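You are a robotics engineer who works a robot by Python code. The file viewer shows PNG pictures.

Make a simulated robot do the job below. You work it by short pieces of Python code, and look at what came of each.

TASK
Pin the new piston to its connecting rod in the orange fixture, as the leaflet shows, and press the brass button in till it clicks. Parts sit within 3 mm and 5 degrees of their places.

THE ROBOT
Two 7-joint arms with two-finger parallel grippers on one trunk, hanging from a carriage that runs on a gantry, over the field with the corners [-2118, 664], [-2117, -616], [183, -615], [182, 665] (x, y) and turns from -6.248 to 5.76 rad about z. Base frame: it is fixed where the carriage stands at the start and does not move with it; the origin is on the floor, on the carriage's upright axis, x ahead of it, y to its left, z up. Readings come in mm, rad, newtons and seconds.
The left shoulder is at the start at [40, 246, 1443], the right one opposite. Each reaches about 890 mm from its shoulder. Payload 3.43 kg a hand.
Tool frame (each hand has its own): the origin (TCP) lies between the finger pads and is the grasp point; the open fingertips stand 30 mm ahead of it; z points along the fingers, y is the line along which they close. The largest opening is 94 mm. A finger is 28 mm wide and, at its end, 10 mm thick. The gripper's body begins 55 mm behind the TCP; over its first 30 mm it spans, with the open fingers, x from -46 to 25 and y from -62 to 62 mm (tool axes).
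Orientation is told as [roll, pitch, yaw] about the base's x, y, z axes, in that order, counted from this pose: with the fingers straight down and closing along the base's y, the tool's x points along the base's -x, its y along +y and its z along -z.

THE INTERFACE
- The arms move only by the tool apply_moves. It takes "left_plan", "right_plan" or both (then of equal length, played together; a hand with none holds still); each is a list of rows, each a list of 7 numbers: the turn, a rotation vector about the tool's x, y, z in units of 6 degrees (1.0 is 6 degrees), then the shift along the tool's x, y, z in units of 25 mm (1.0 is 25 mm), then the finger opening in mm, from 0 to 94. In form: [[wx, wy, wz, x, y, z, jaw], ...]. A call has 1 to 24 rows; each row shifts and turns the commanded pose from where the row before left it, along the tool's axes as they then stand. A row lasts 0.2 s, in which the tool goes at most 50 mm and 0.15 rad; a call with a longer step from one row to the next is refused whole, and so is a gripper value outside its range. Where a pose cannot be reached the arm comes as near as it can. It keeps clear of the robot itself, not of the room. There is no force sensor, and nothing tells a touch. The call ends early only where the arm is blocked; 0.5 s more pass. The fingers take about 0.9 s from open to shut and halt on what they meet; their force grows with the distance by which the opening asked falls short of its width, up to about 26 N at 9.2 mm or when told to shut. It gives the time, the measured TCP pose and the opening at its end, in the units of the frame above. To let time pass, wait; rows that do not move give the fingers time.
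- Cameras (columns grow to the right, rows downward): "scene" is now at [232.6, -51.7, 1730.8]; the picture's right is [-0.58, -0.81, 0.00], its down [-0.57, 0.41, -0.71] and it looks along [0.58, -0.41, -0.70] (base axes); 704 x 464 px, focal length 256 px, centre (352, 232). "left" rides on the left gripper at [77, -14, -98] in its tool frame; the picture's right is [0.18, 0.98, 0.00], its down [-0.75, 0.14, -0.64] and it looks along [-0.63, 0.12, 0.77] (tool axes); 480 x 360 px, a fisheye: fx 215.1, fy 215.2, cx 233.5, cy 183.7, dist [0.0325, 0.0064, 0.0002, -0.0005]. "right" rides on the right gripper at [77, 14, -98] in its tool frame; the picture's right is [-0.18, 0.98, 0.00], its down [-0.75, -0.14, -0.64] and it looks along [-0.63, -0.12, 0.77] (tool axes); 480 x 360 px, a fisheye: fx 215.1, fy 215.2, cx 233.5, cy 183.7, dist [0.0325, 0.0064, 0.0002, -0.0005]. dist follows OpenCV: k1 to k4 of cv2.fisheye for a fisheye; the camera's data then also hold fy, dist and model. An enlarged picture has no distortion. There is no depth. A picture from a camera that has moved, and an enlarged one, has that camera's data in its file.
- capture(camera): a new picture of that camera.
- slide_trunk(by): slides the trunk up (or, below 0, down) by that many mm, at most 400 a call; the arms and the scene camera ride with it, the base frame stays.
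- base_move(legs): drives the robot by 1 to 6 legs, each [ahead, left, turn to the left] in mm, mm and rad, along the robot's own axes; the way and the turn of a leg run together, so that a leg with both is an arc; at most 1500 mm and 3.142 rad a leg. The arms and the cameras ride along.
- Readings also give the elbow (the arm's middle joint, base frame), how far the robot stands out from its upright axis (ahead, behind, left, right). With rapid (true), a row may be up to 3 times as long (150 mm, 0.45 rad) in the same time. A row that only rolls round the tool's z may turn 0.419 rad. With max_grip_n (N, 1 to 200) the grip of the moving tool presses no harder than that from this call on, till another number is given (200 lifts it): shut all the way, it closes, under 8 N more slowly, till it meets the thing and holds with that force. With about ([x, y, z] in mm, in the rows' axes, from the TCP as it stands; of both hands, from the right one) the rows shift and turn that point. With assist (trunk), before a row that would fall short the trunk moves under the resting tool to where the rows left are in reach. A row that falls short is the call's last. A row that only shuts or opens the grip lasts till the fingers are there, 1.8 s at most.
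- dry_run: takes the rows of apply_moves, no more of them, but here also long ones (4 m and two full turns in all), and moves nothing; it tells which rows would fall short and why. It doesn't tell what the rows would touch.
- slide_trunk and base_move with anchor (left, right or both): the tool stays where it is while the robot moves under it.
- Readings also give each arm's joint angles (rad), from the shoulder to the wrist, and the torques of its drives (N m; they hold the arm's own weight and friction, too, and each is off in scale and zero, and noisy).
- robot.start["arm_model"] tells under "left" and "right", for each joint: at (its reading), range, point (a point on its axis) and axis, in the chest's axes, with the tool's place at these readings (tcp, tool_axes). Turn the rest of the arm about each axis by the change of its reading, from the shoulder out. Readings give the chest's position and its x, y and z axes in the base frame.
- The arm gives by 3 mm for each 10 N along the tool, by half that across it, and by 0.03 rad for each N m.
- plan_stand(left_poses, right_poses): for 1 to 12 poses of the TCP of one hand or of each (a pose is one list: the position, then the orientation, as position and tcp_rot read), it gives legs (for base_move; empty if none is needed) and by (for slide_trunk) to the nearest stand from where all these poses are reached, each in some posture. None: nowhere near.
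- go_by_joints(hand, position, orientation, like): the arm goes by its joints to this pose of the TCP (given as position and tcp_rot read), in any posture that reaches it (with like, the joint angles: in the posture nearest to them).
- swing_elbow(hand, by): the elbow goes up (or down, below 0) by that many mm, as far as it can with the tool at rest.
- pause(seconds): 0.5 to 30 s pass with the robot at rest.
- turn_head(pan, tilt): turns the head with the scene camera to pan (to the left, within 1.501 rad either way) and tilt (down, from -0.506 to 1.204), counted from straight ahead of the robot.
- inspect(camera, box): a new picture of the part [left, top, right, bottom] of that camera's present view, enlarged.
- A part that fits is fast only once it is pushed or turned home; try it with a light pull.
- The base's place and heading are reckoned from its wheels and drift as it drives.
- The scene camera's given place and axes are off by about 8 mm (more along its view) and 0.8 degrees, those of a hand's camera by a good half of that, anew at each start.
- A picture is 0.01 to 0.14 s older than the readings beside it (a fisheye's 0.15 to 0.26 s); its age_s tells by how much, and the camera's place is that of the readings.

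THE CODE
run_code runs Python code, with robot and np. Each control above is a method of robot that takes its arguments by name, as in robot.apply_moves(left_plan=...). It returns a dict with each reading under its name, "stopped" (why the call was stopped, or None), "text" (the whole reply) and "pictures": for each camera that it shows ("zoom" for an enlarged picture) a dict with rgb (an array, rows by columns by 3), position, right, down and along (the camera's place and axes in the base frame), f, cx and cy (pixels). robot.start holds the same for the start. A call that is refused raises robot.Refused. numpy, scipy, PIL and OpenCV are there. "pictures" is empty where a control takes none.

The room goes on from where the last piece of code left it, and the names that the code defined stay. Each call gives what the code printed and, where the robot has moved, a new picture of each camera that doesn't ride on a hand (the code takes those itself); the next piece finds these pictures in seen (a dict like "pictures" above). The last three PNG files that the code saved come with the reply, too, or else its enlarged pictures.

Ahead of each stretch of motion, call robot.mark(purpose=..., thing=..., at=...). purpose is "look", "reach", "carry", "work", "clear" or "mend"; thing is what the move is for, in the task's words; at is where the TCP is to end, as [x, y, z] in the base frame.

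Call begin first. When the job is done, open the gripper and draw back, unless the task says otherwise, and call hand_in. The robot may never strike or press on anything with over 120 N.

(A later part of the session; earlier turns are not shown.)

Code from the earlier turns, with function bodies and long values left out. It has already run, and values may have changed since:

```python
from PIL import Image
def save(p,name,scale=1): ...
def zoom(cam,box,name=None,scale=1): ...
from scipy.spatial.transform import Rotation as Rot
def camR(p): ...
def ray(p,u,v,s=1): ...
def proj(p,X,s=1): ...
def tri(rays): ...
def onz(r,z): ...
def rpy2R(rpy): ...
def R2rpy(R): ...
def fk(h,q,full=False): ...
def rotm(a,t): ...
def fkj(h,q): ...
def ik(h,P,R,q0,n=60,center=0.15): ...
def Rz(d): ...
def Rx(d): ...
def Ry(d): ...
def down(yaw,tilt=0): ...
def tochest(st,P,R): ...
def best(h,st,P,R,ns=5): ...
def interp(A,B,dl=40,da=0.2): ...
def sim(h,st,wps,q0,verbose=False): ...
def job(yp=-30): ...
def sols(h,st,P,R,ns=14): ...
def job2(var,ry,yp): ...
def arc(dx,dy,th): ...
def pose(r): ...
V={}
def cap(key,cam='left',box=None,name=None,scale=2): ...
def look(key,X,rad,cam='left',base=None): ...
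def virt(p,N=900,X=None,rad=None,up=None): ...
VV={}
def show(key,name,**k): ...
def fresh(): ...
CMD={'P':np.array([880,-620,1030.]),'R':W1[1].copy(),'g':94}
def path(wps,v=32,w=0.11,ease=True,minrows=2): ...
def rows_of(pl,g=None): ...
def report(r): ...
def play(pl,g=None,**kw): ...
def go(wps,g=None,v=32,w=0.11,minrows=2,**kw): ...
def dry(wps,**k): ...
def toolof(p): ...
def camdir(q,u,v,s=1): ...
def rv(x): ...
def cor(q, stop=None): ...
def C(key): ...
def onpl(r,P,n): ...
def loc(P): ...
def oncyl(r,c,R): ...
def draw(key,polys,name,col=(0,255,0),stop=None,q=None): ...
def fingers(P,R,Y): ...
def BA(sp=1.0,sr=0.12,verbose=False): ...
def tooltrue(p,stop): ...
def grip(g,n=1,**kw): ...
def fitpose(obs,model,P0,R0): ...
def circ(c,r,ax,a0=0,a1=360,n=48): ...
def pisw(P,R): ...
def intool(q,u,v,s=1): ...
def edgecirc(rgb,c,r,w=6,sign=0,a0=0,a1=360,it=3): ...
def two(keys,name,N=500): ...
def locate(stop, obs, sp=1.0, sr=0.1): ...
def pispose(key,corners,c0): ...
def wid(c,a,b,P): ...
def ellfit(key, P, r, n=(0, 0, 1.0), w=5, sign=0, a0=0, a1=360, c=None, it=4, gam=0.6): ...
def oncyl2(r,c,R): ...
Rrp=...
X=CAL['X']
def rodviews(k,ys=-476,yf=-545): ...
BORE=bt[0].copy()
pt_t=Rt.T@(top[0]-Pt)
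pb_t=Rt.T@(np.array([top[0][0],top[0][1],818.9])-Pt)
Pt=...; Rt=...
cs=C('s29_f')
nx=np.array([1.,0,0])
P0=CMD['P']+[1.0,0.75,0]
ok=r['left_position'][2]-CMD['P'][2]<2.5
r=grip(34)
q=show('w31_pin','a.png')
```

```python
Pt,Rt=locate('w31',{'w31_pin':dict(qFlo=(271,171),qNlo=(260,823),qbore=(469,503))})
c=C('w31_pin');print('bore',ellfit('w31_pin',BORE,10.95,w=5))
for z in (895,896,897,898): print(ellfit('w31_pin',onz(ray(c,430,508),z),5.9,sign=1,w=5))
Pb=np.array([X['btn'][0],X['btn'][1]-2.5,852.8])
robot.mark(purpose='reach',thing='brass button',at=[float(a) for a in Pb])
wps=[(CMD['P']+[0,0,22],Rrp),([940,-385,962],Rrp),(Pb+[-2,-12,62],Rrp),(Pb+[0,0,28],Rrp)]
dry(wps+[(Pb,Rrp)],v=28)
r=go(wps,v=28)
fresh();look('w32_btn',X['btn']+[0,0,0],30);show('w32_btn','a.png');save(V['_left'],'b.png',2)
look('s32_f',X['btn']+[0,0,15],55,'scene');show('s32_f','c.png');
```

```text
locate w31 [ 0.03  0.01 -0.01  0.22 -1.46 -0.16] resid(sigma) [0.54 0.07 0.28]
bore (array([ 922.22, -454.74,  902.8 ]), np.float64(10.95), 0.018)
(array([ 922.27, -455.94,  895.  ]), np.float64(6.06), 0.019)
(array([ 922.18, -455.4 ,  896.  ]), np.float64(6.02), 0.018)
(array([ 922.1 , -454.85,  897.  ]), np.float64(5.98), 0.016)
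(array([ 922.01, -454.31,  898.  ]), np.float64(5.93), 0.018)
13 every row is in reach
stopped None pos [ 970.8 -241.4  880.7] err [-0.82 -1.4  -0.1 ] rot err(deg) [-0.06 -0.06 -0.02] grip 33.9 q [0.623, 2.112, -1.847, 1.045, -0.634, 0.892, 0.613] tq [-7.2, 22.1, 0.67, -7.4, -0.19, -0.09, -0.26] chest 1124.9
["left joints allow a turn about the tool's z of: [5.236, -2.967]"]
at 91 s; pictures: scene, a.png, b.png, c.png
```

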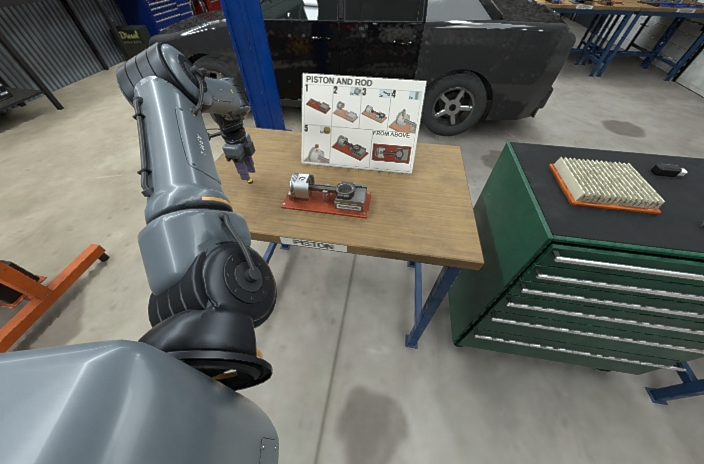

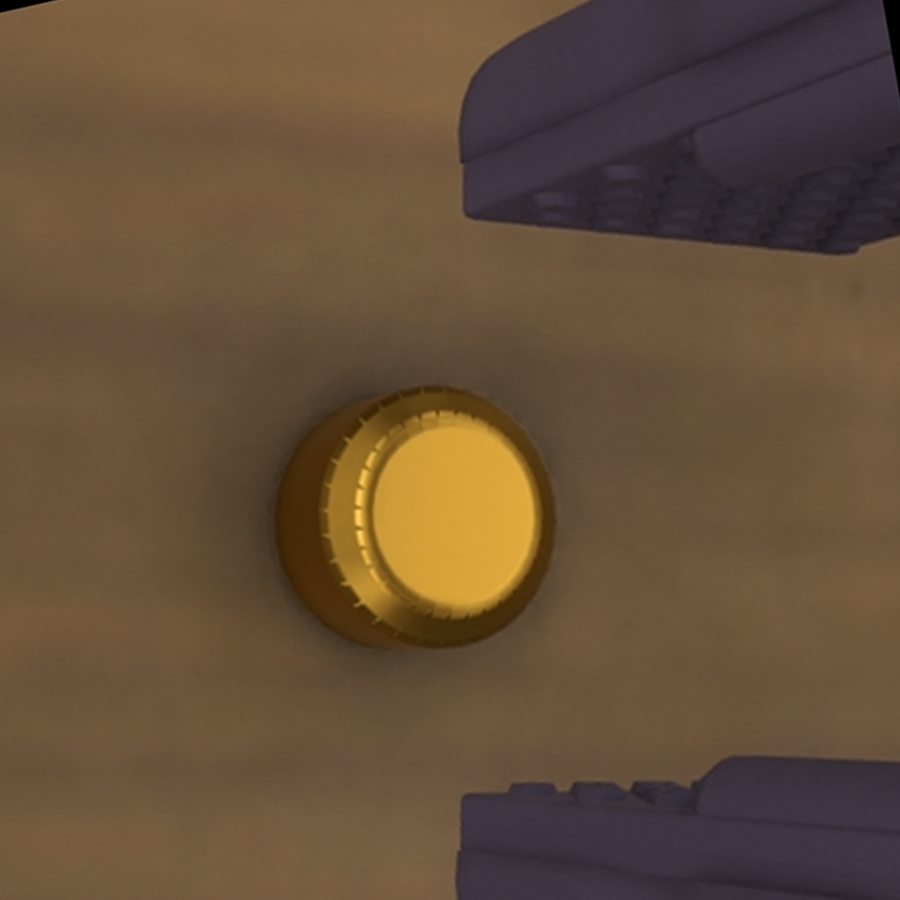

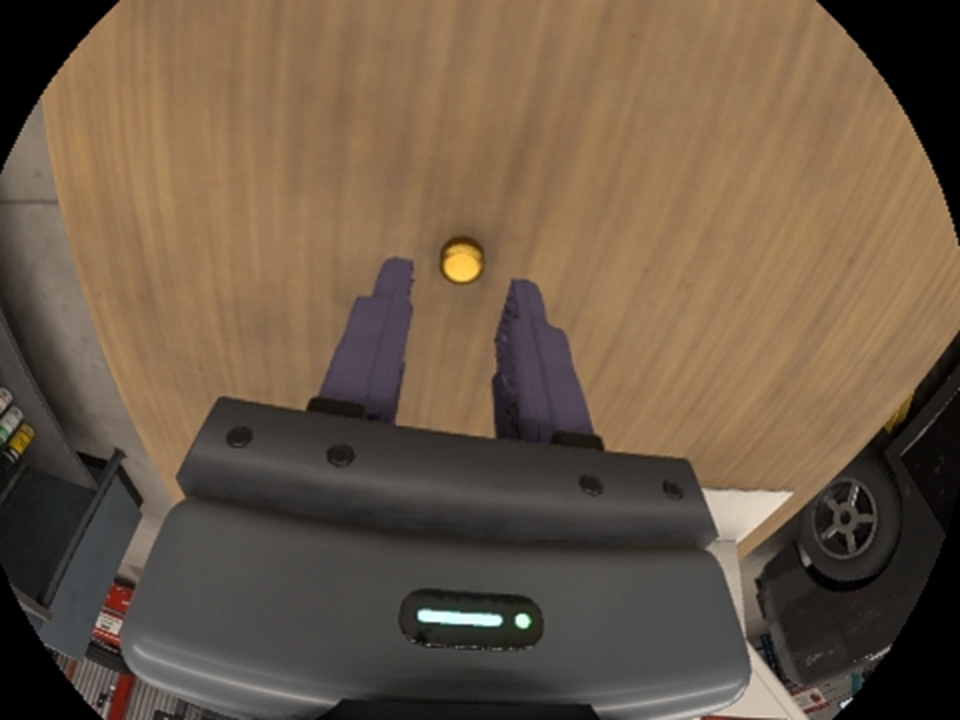

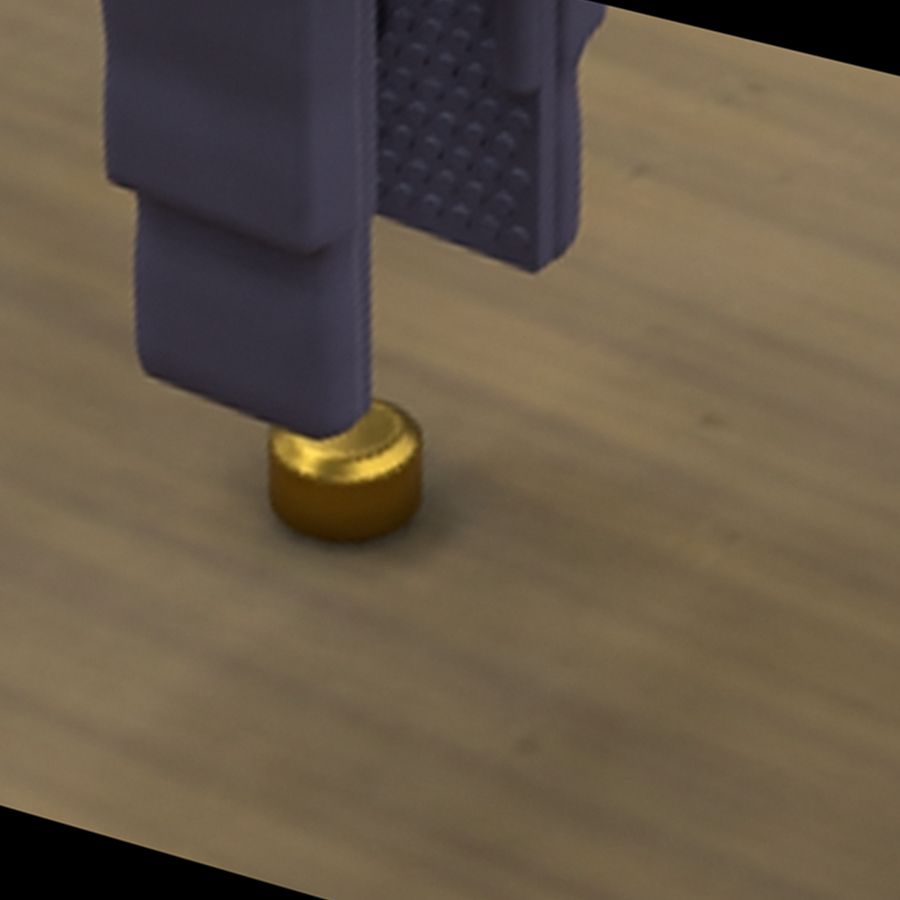

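```python
Pt,Rt=locate('w32',{'w32_btn':dict(btn=(455,514))})
c=C('w32_btn');print(Pt,CMD['P'])
print('top',ellfit('w32_btn',X['btn'],6.3,w=6,sign=-1),'shoulder',ellfit('w32_btn',X['btn']-[0,0,2.7],9.5,w=5,a0=180,a1=360),'base',ellfit('w32_btn',X['btn']-[0,0,10.8],9.5,w=5,a0=30,a1=150))
cs=cor(VV['s32_f'],'s29')
bf=oncyl(ray(cs,346,543),X['btn'],9.2);tipc=onpl(ray(cs,535,272),Pt+Rt@[0,18,0],Rt[:,1]);print('btn base',bf,'tip corner',tipc,'model',Pt+Rt@[-13.7,18,29.8],'tip above base',tipc[2]-bf[2])
print('shoulder z',oncyl(ray(cs,346,482),X['btn'],9.5))
```

```text
locate w32 [-0.01  0.02  0.    0.7   0.19  0.05] resid(sigma) [0.15]
[ 970.74 -241.41  880.98] [ 971.62 -240.    880.8 ]
top (array([ 971.51, -237.5 ,  830.36]), np.float64(6.34), 0.036) shoulder (array([ 971.56, -237.58,  827.66]), np.float64(9.34), 0.033) base (array([ 971.62, -237.59,  819.56]), np.float64(9.4), 0.034)
btn base [ 963.99 -242.65  818.7 ] tip corner [ 988.79 -253.58  849.28] model [ 988.8  -255.07  851.19] tip above base 30.576999761646334
shoulder z [ 963.78 -242.87  828.08]
at 91 s; pictures: none, as the robot has not moved
```

```python
Pb=np.array([972.3,-238.8,853.0])
r=go([(Pb+[0,0,12],Rrp),(Pb,Rrp)],g=30,v=10)
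r=grip(0)
fresh();look('w33_btn',X['btn']+[0,0,-3],24);show('w33_btn','a.png')
look('s33_f',X['btn']+[0,0,5],40,'scene');show('s33_f','b.png');
```

```text
stopped None pos [ 971.5 -239.7  852.9] err [-0.8 -0.9 -0.1] rot err(deg) [-0.06 -0.06 -0.02] grip 29.7 q [0.691, 2.07, -1.915, 1.023, -0.606, 0.864, 0.623] tq [-7.3, 20.54, 0.97, -7.57, -0.1, -0.09, -0.2] chest 1124.8
["left joints allow a turn about the tool's z of: [5.236, -3.142]"]
stopped None pos [ 971.5 -239.7  852.8] err [-0.8 -0.9 -0.2] rot err(deg) [-0.06 -0.06 -0.02] grip 17.7 q [0.691, 2.068, -1.915, 1.021, -0.606, 0.864, 0.625] tq [-7.73, 20.43, 0.92, -7.21, -0.23, -0.1, -0.33] chest 1124.9
["left joints allow a turn about the tool's z of: [5.236, -3.142]"]
at 94 s; pictures: scene, a.png, b.png
```

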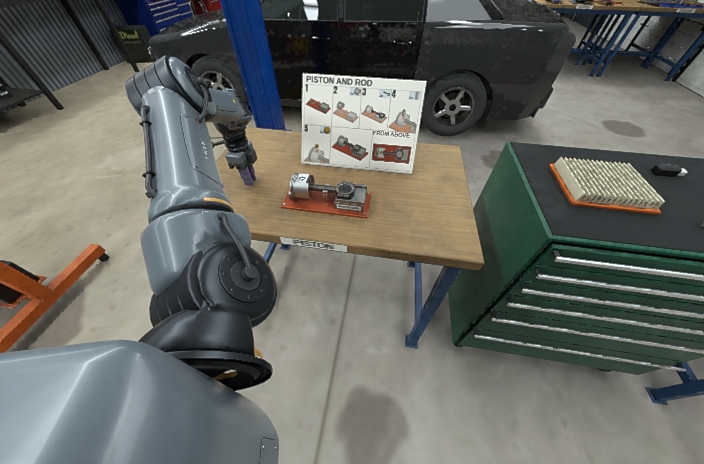

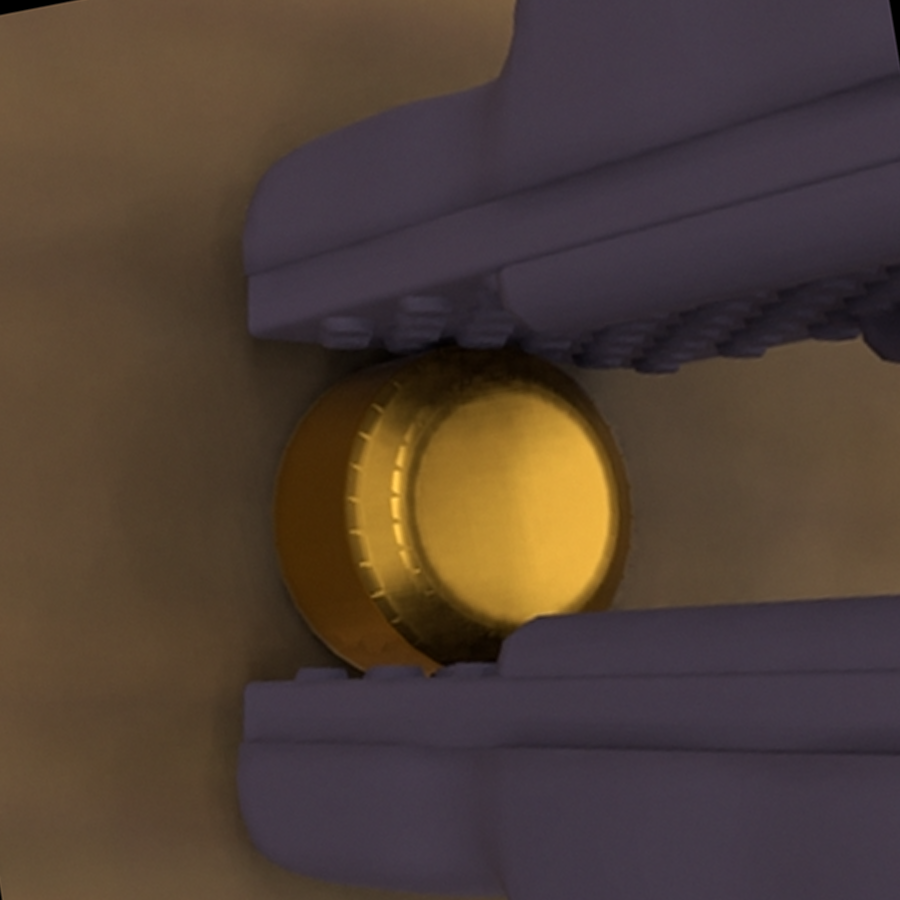

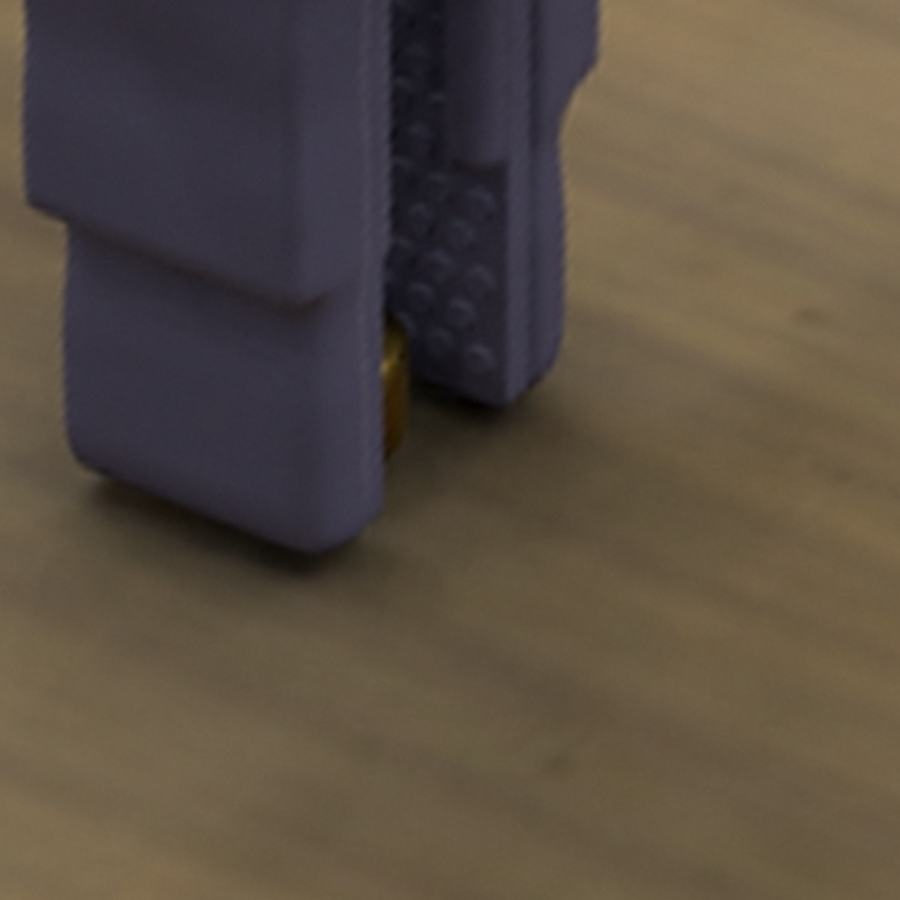

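```python
Pt,Rt=locate('w33',{'w33_btn':dict(btn=(514,505))})
tp=ellfit('w33_btn',X['btn'],6.3,w=6,sign=-1);ba=ellfit('w33_btn',X['btn']-[0,0,10.8],9.4,w=5,a0=30,a1=150);print(Pt,tp,ba)
bt_t=Rt.T@(tp[0]-Pt);bb_t=Rt.T@(np.array([tp[0][0],tp[0][1],818.8])-Pt);print(bt_t,bb_t)
Pin=BORE-Rrp@bb_t+[1.0,0.75,0];print(Pin)
robot.mark(purpose='carry',thing='brass button',at=[float(a) for a in Pin-[0,0,3]])
wps=[(CMD['P']+[0,0,45],Rrp),([950,-330,955],Rrp),(Pin+[2,14,24],Rrp),(Pin+[0,0,14],Rrp),(Pin+[0,0,4.5],Rrp)]
r=go(wps,v=24)
fresh();look('w34_btn',BORE+[0,0,5],34);show('w34_btn','a.png');look('s34_f',BORE+[0,0,5],45,'scene');show('s34_f','b.png')
look('w34_b1',X['boltFL'],20);look('w34_b2',X['boltNL'],20);two(['w34_b1','w34_b2'],'c.png')
```

```text
locate w33 [ 0.04 -0.   -0.   -0.06 -2.34 -0.21] resid(sigma) [0.32]
[ 971.49 -238.35  852.41] (array([ 971.58, -237.59,  830.36]), np.float64(6.4), 0.03) (array([ 971.37, -237.92,  819.56]), np.float64(9.76), 0.028)
[ 0.83  0.09 22.05] [ 0.86  0.08 33.61]
[ 923.05 -454.94  936.41]
stopped None pos [ 921.6 -455.6  940.7] err [-1.45 -0.66 -0.21] rot err(deg) [-0.17  0.17  0.04] grip 17.6 q [0.424, 2.344, -1.234, 1.642, -0.853, 0.646, 0.974] tq [-1.78, 21.01, 3.29, -5.66, -0.13, -0.06, -0.33] chest 1124.5
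["left joints allow a turn about the tool's z of: [5.061, -2.269]"]
at 97 s; pictures: scene, a.png, b.png, c.png
```

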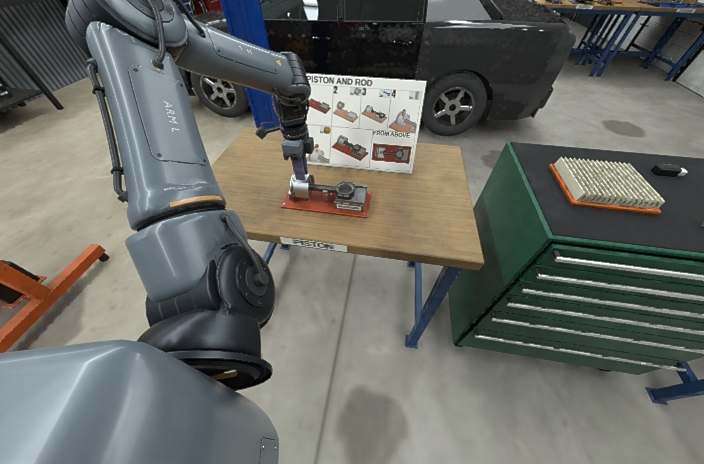

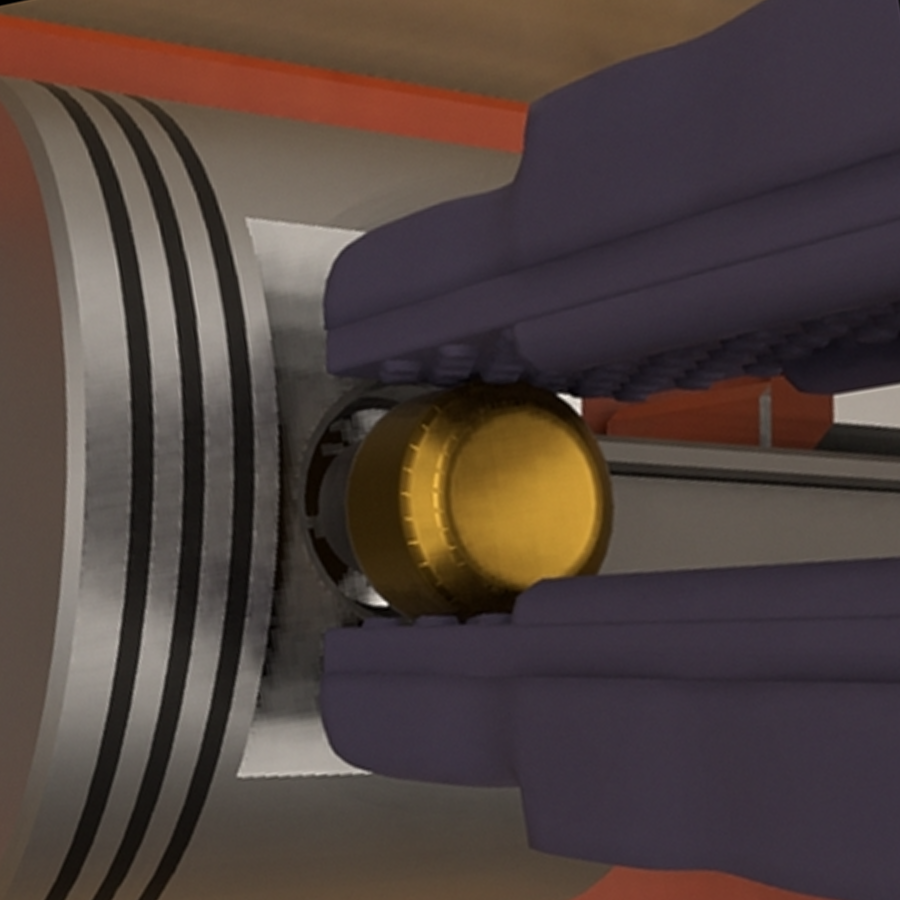

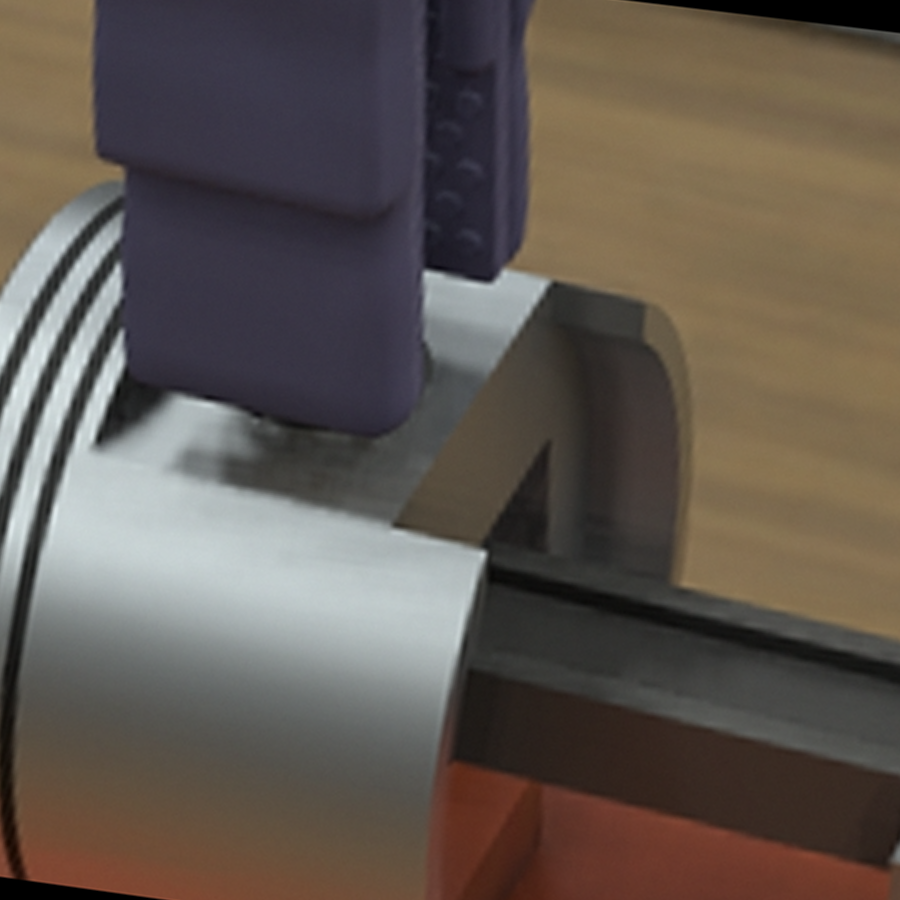

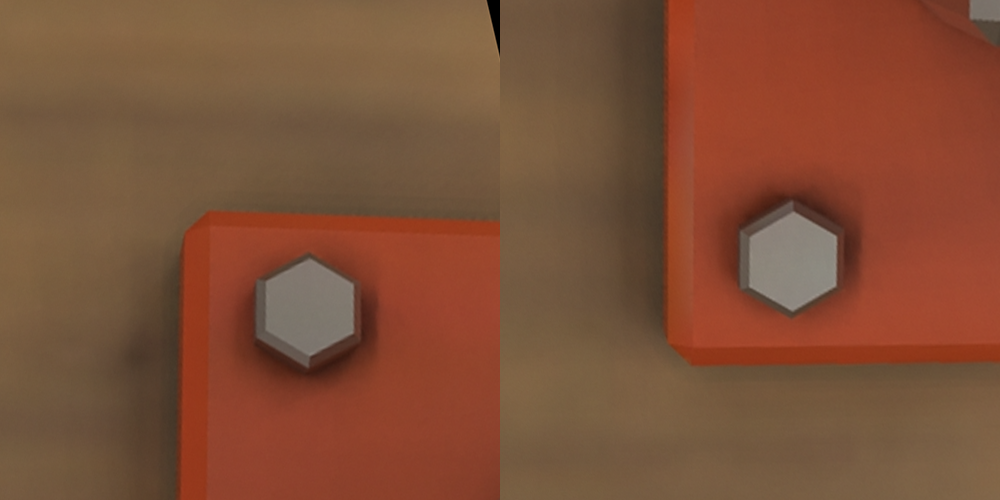

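```python
Pt,Rt=locate('w34',{'w34_btn':dict(qFlo=(245,218),qNlo=(238,777),fFoL=(833,395),fFiL=(833,423)),'w34_b1':dict(boltFL=(309,309)),'w34_b2':dict(boltNL=(293,260))})
c=C('w34_btn');print(Pt,CMD['P'],Rot.from_matrix(Rt@CMD['R'].T).as_rotvec(degrees=True))
print('pred top',Pt+Rt@bt_t,'bottom',Pt+Rt@bb_t)
print('top',ellfit('w34_btn',Pt+Rt@bt_t,6.3,w=5,sign=-1),'bore',ellfit('w34_btn',BORE,10.95,w=5,a0=40,a1=140),onz(ray(c,303,505),902.8))
# depth of the button in the grip from its apparent size
def span(c,a,b): return np.arccos(ray(c,*a)[1]@ray(c,*b)[1])
c2,c3=C('w32_btn'),C('w33_btn')
for cc,a,b in((c2,(276,520),(555,517)),(c3,(276,515),(631,507))):
    print(onz(ray(cc,*a),819.6),onz(ray(cc,*b),827.7),np.linalg.norm((onz(ray(cc,*a),819.6)-onz(ray(cc,*b),827.7))[:2]))
# head camera at the grasp: button edge against the finger corner
cs=cor(VV['s33_f'],'s29');Pg_,Rg_=tooltrue(V['w33_btn'],'w33')
tc=onpl(ray(cs,506,406),Pg_+Rg_@[0,9.9,0],Rg_[:,1]);o,d=ray(cs,409,380)
n=np.array([-d[1],d[0],0]);n/=np.linalg.norm(n);yb=o[1]+(9.4-n[0]*(Pg_[0]-o[0]))/n[1]
print('finger corner',tc,'button y',yb,'tool x of button',yb-(tc[1]+13.7))
locate('s34',{'s34_f':dict(qFflat=(553,281),qNflat=(392,526),qNlo=(96,447))},sp=2,sr=0.2)
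print('corner now',onpl(ray(C('s34_f'),496,281),Pt+Rt@[0,9.9,0],Rt[:,1]),'model',Pt+Rt@[-13.7,9.9,29.8])
```

```text
locate w34 [-0.03  0.11 -0.05  0.05 -0.09 -0.33] resid(sigma) [ 1.25  1.01 11.39  0.77  0.31  0.31]
[ 921.45 -455.29  941.88] [ 923.05 -454.94  940.91] [-0.22  0.04  0.1 ]
pred top [ 921.51 -454.54  919.83] bottom [ 921.5  -454.55  908.26]
top (array([ 921.53, -454.51,  919.83]), np.float64(6.43), 0.04) bore (array([ 922.56, -457.04,  902.8 ]), np.float64(12.45), 0.112) [ 921.61 -444.36  902.8 ]
[ 971.44 -228.3   819.6 ] [ 971.93 -246.92  827.7 ] 18.62322384613475
[ 971.29 -228.23  819.6 ] [ 972.2  -247.28  827.7 ] 19.076184438392364
finger corner [ 981.49 -252.13  821.07] button y -237.078870331446 tool x of button 1.3490750763218102
locate s34 [-0.   -0.01 -0.02 -0.07  0.13 -0.17] resid(sigma) [0.5  0.25 0.77]
corner now [ 931.42 -469.35  910.64] model [ 931.42 -469.03  912.12]
at 97 s; pictures: none, as the robot has not moved
```

```python
P0=CMD['P']+[0.65,-1.3,0]
r=go([(P0+[0,0,-3],Rrp),(P0+[0,0,-8.6],Rrp)],v=3)
fresh();look('w35_btn',BORE+[0,0,3],30);show('w35_btn','a.png');look('s35_f',BORE+[0,0,5],45,'scene');show('s35_f','b.png');
```

```text
stopped None pos [ 922.8 -455.3  935.1] err [-0.9   0.94  2.79] rot err(deg) [-0.17  0.06  0.04] grip 17.6 q [0.426, 2.328, -1.241, 1.639, -0.848, 0.634, 0.977] tq [-1.72, 18.19, 2.76, -5.84, 0.11, -0.43, -0.24] chest 1124.6
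["left joints allow a turn about the tool's z of: [5.061, -2.269]"]
at 98 s; pictures: scene, a.png, b.png
```

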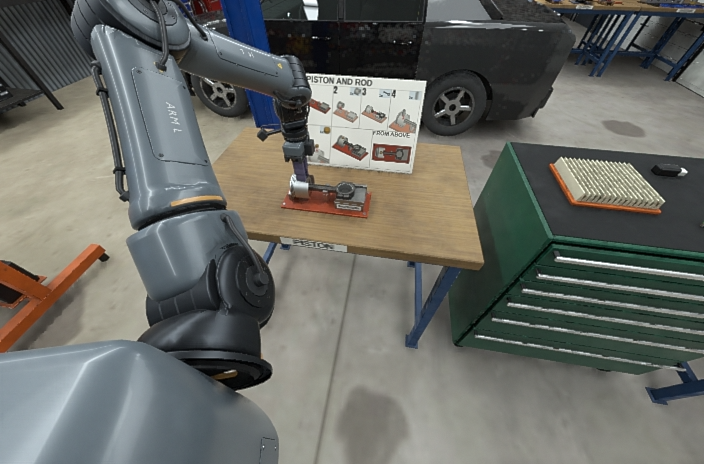

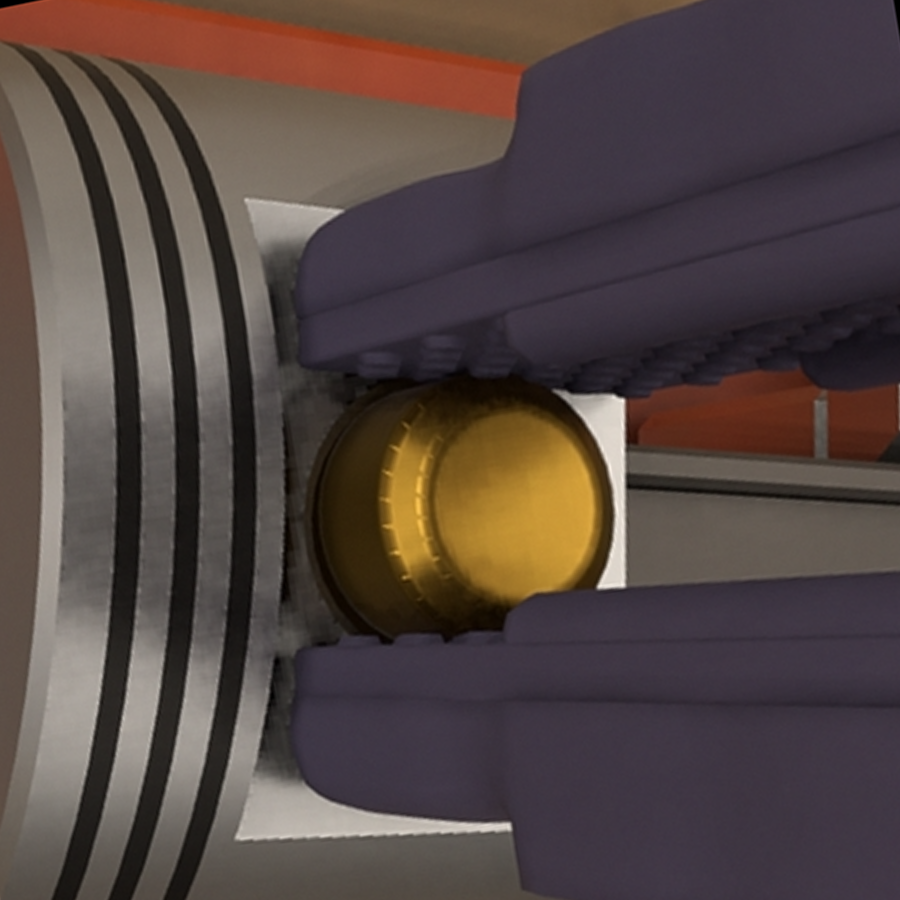

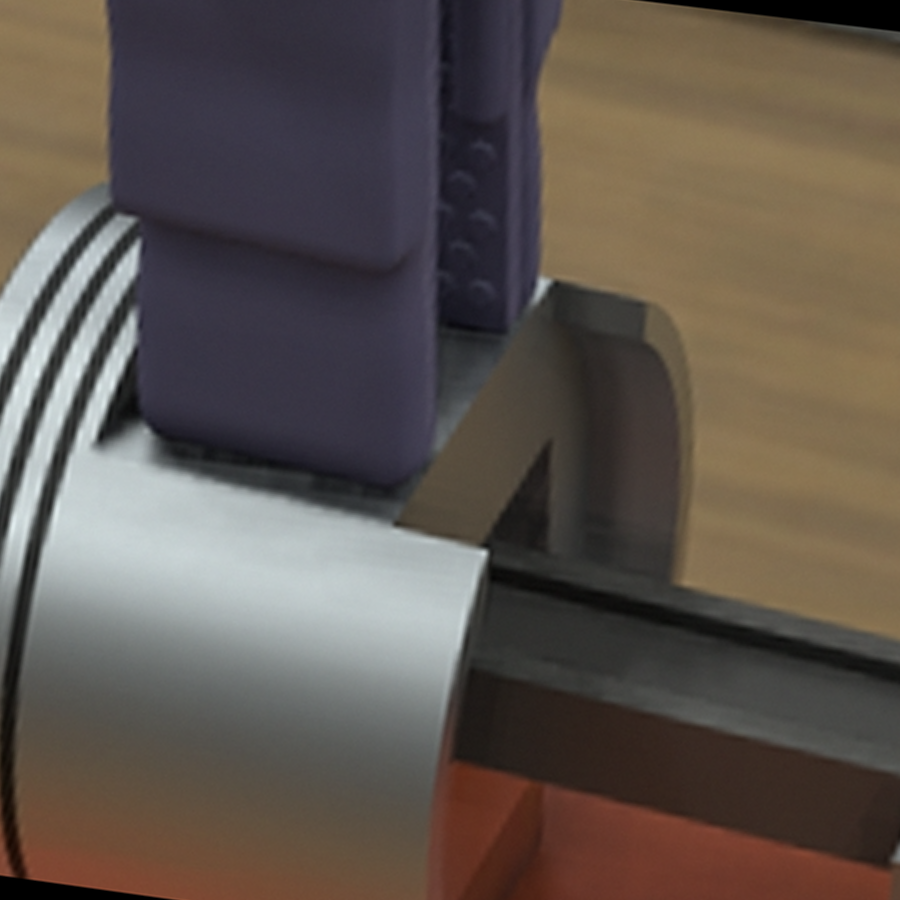

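```python
look('w35_b1',X['boltFL'],20);look('w35_b2',X['boltNL'],20);two(['w35_b1','w35_b2'],'a.png')
look('w35_z',BORE+[0,0,4],16);q=show('w35_z','b.png');Image.fromarray(np.clip((q['rgb']/255.)**0.5*255,0,255).astype(np.uint8)).save('b.png')
Pt,Rt=locate('w35',{'w35_btn':dict(qFlo=(245,198),qNlo=(236,840))})
print(Pt,CMD['P'])
locate('s35',{'s35_f':dict(qFflat=(553,281),qNflat=(394,525),qNlo=(97,447))},sp=2,sr=0.2)
print('corner now',onpl(ray(C('s35_f'),508,334),[922.2+9.9,0,0],np.array([1.,0,0])))
```

```text
locate w35 [ 0.02  0.02  0.01  1.32 -0.96 -0.08] resid(sigma) [0.11 0.39]
[ 922.73 -455.82  934.71] [ 923.7  -456.24  932.31]
locate s35 [-0.   -0.01 -0.02 -0.12  0.16 -0.19] resid(sigma) [0.63 0.08 0.73]
corner now [ 932.1  -470.32  903.84]
at 98 s; pictures: a.png, b.png
```

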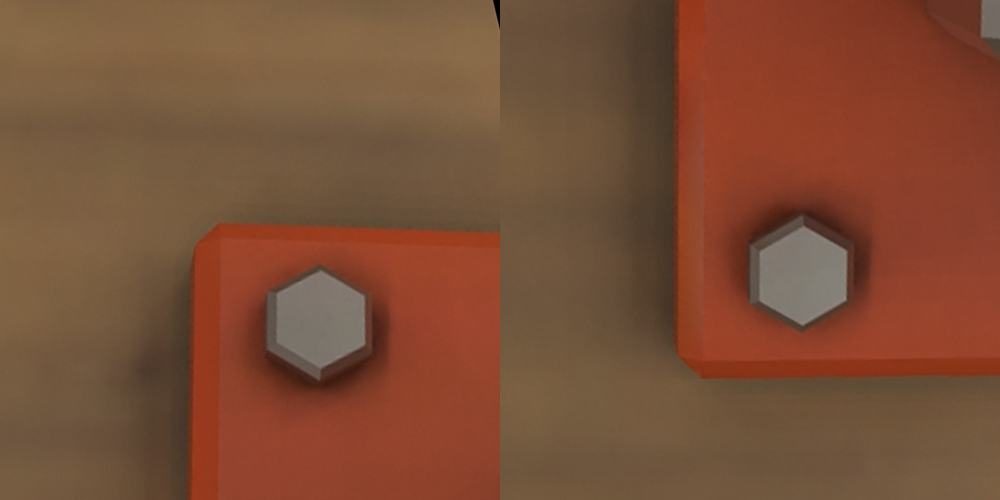

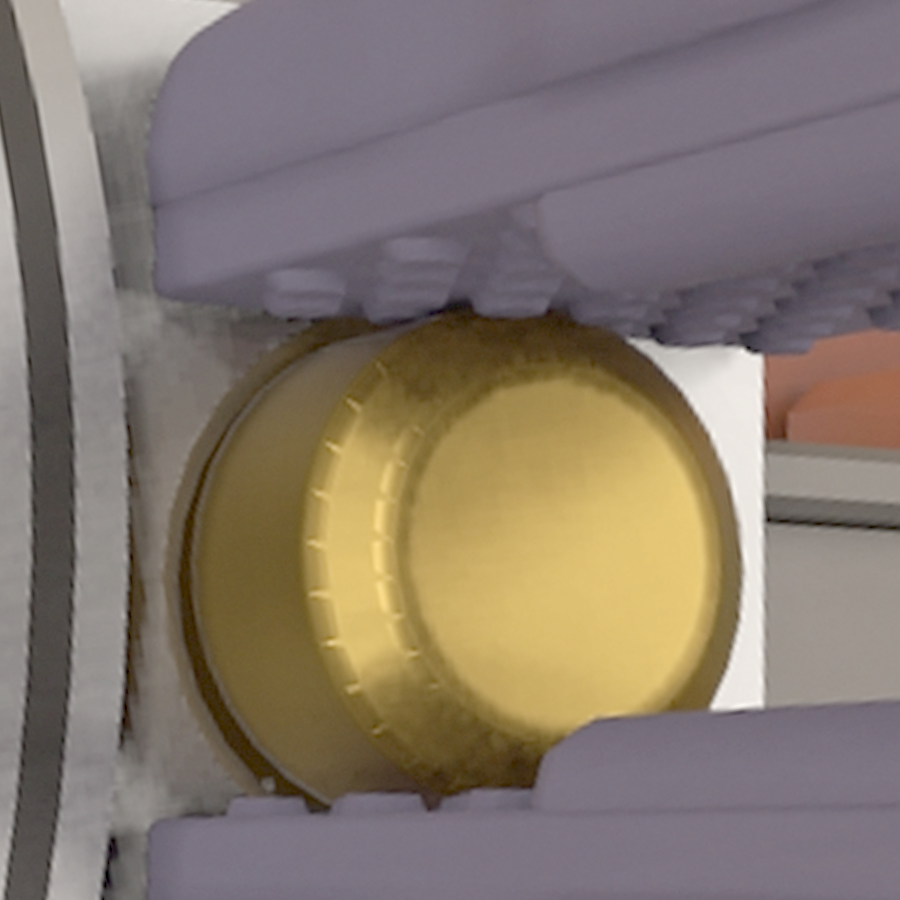

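```python
robot.mark(purpose='work',thing='brass button',at=[922.5,-456,933])
r=go([(CMD['P']+[-0.3,0,-3.0],Rrp)],v=2)
fresh();look('w36_btn',BORE+[0,0,3],30);show('w36_btn','a.png');look('s36_f',BORE+[0,0,5],45,'scene');show('s36_f','b.png')
look('w36_z',BORE+[0,0,4],16);q=show('w36_z','c.png');Image.fromarray(np.clip((q['rgb']/255.)**0.5*255,0,255).astype(np.uint8)).save('c.png')
```

```text
stopped None pos [ 923.7 -456.2  933.9] err [0.3  0.04 4.59] rot err(deg) [0.06 0.11 0.15] grip 17.6 q [0.426, 2.327, -1.239, 1.639, -0.848, 0.632, 0.977] tq [-2.46, 15.49, 2.63, -5.34, 0.62, -0.68, -0.28] chest 1124.6
["left joints allow a turn about the tool's z of: [5.061, -2.269]"]
at 99 s; pictures: scene, a.png, b.png, c.png
```

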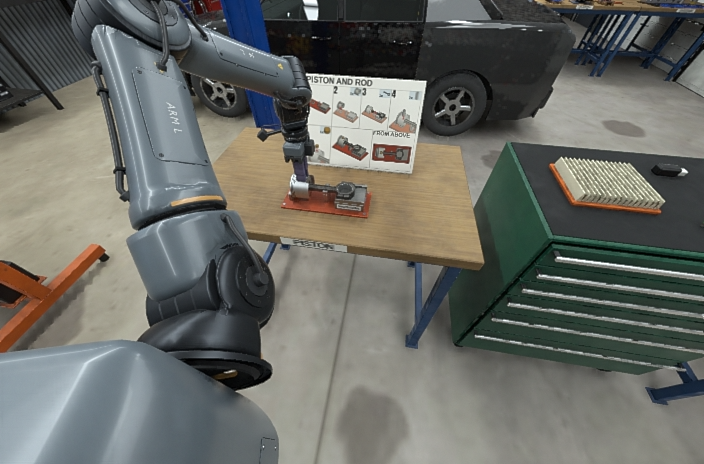

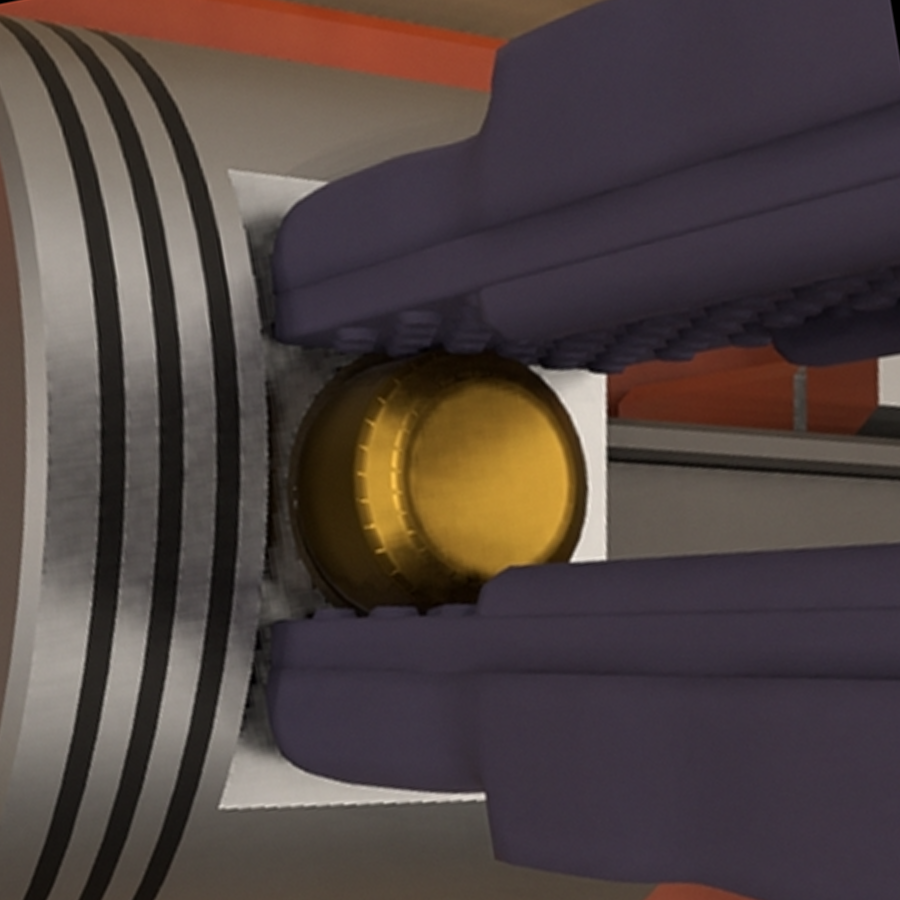

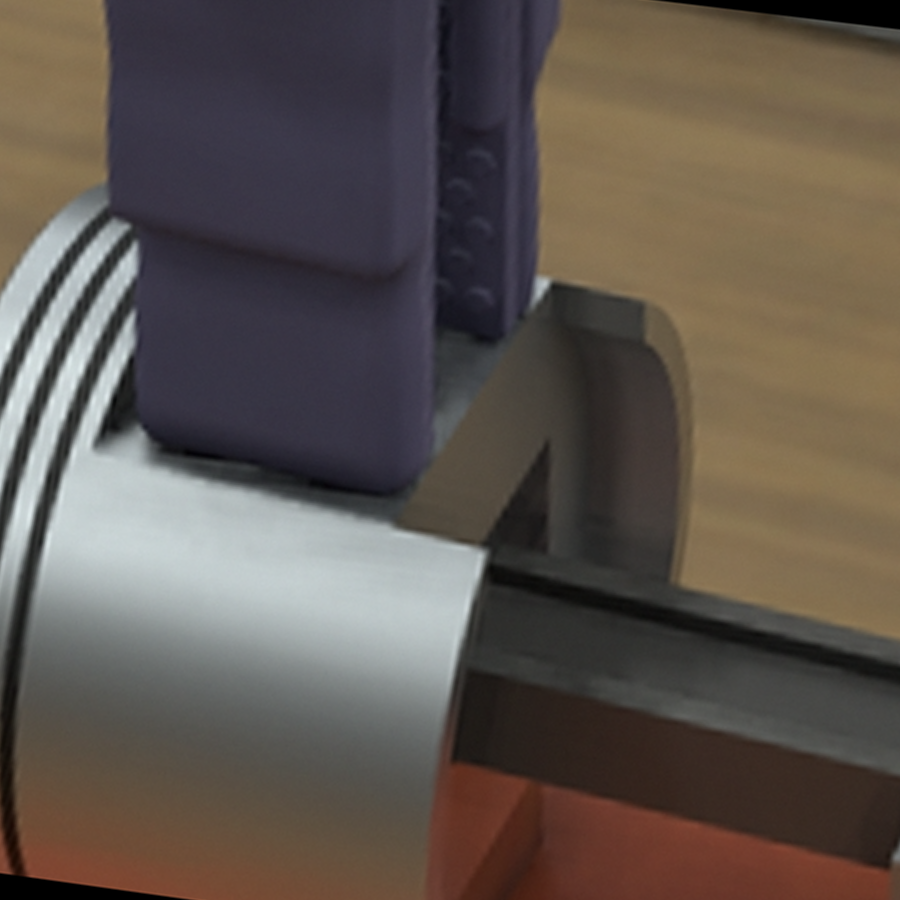

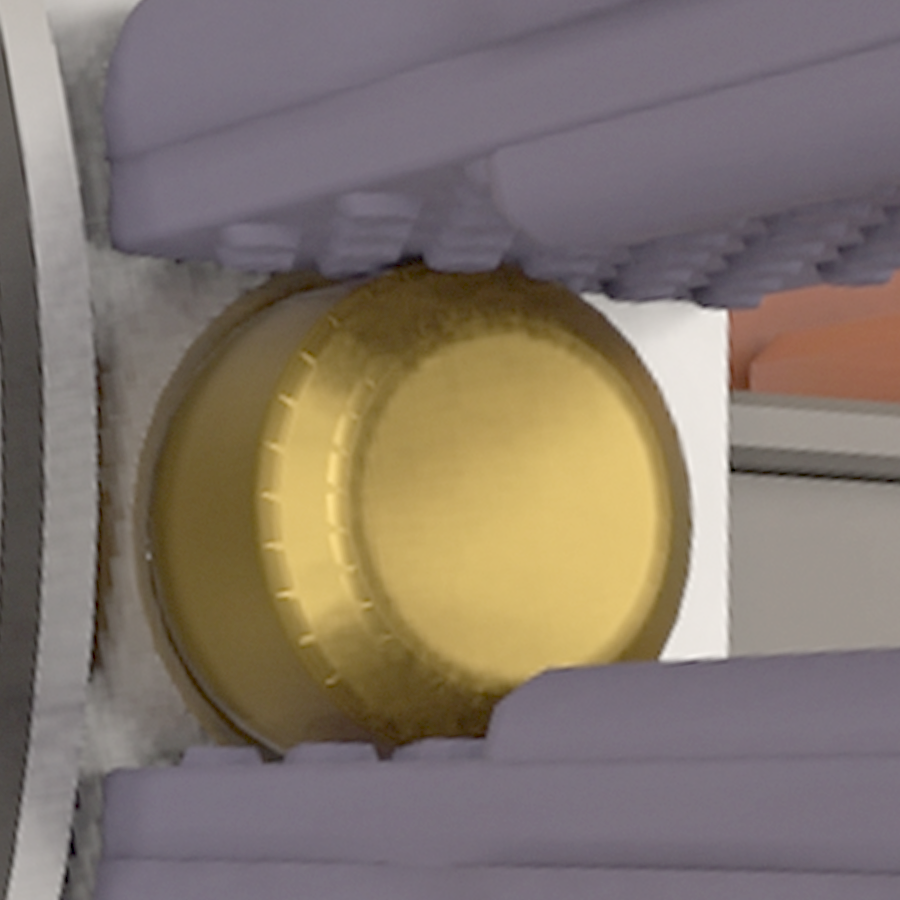

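```python
P0=CMD['P'].copy()
r=play([(P0+[0,0,2.2],Rrp),(P0+[0,0,4.0],Rrp)])
r=grip(27)
Ptop=np.array([923.0,-456.0,948.5])
r=go([(Ptop,Rrp)],v=8)
fresh();look('w37_btn',BORE+[0,0,4],30);show('w37_btn','a.png');look('s37_f',BORE+[0,0,5],45,'scene');show('s37_f','b.png');
```

```text
stopped None pos [ 923.6 -456.5  933.9] err [ 0.2  -0.26  0.59] rot err(deg) [-0.06  0.17 -0.02] grip 17.6 q [0.426, 2.327, -1.239, 1.639, -0.85, 0.634, 0.977] tq [-1.68, 19.22, 3.61, -5.84, 0.27, 0.04, -0.32] chest 1122.7
["left joints allow a turn about the tool's z of: [5.061, -2.269]"]
stopped None pos [ 923.5 -456.4  934.1] err [ 0.1  -0.16  0.79] rot err(deg) [-0.11  0.06 -0.02] grip 26.3 q [0.426, 2.328, -1.241, 1.639, -0.848, 0.634, 0.976] tq [-1.92, 21.07, 3.68, -5.76, -0.17, -0.01, -0.21] chest 1122.8
["left joints allow a turn about the tool's z of: [5.061, -2.269]"]
stopped None pos [ 922.4 -456.4  948.6] err [-0.6 -0.4  0.1] rot err(deg) [-0.11  0.06 -0.02] grip 26.3 q [0.415, 2.353, -1.22, 1.637, -0.866, 0.66, 0.967] tq [-2.14, 20.16, 3.65, -6.55, -0.19, 0.05, -0.28] chest 1122.8
["left joints allow a turn about the tool's z of: [5.061, -2.269]"]
at 102 s; pictures: scene, a.png, b.png
```

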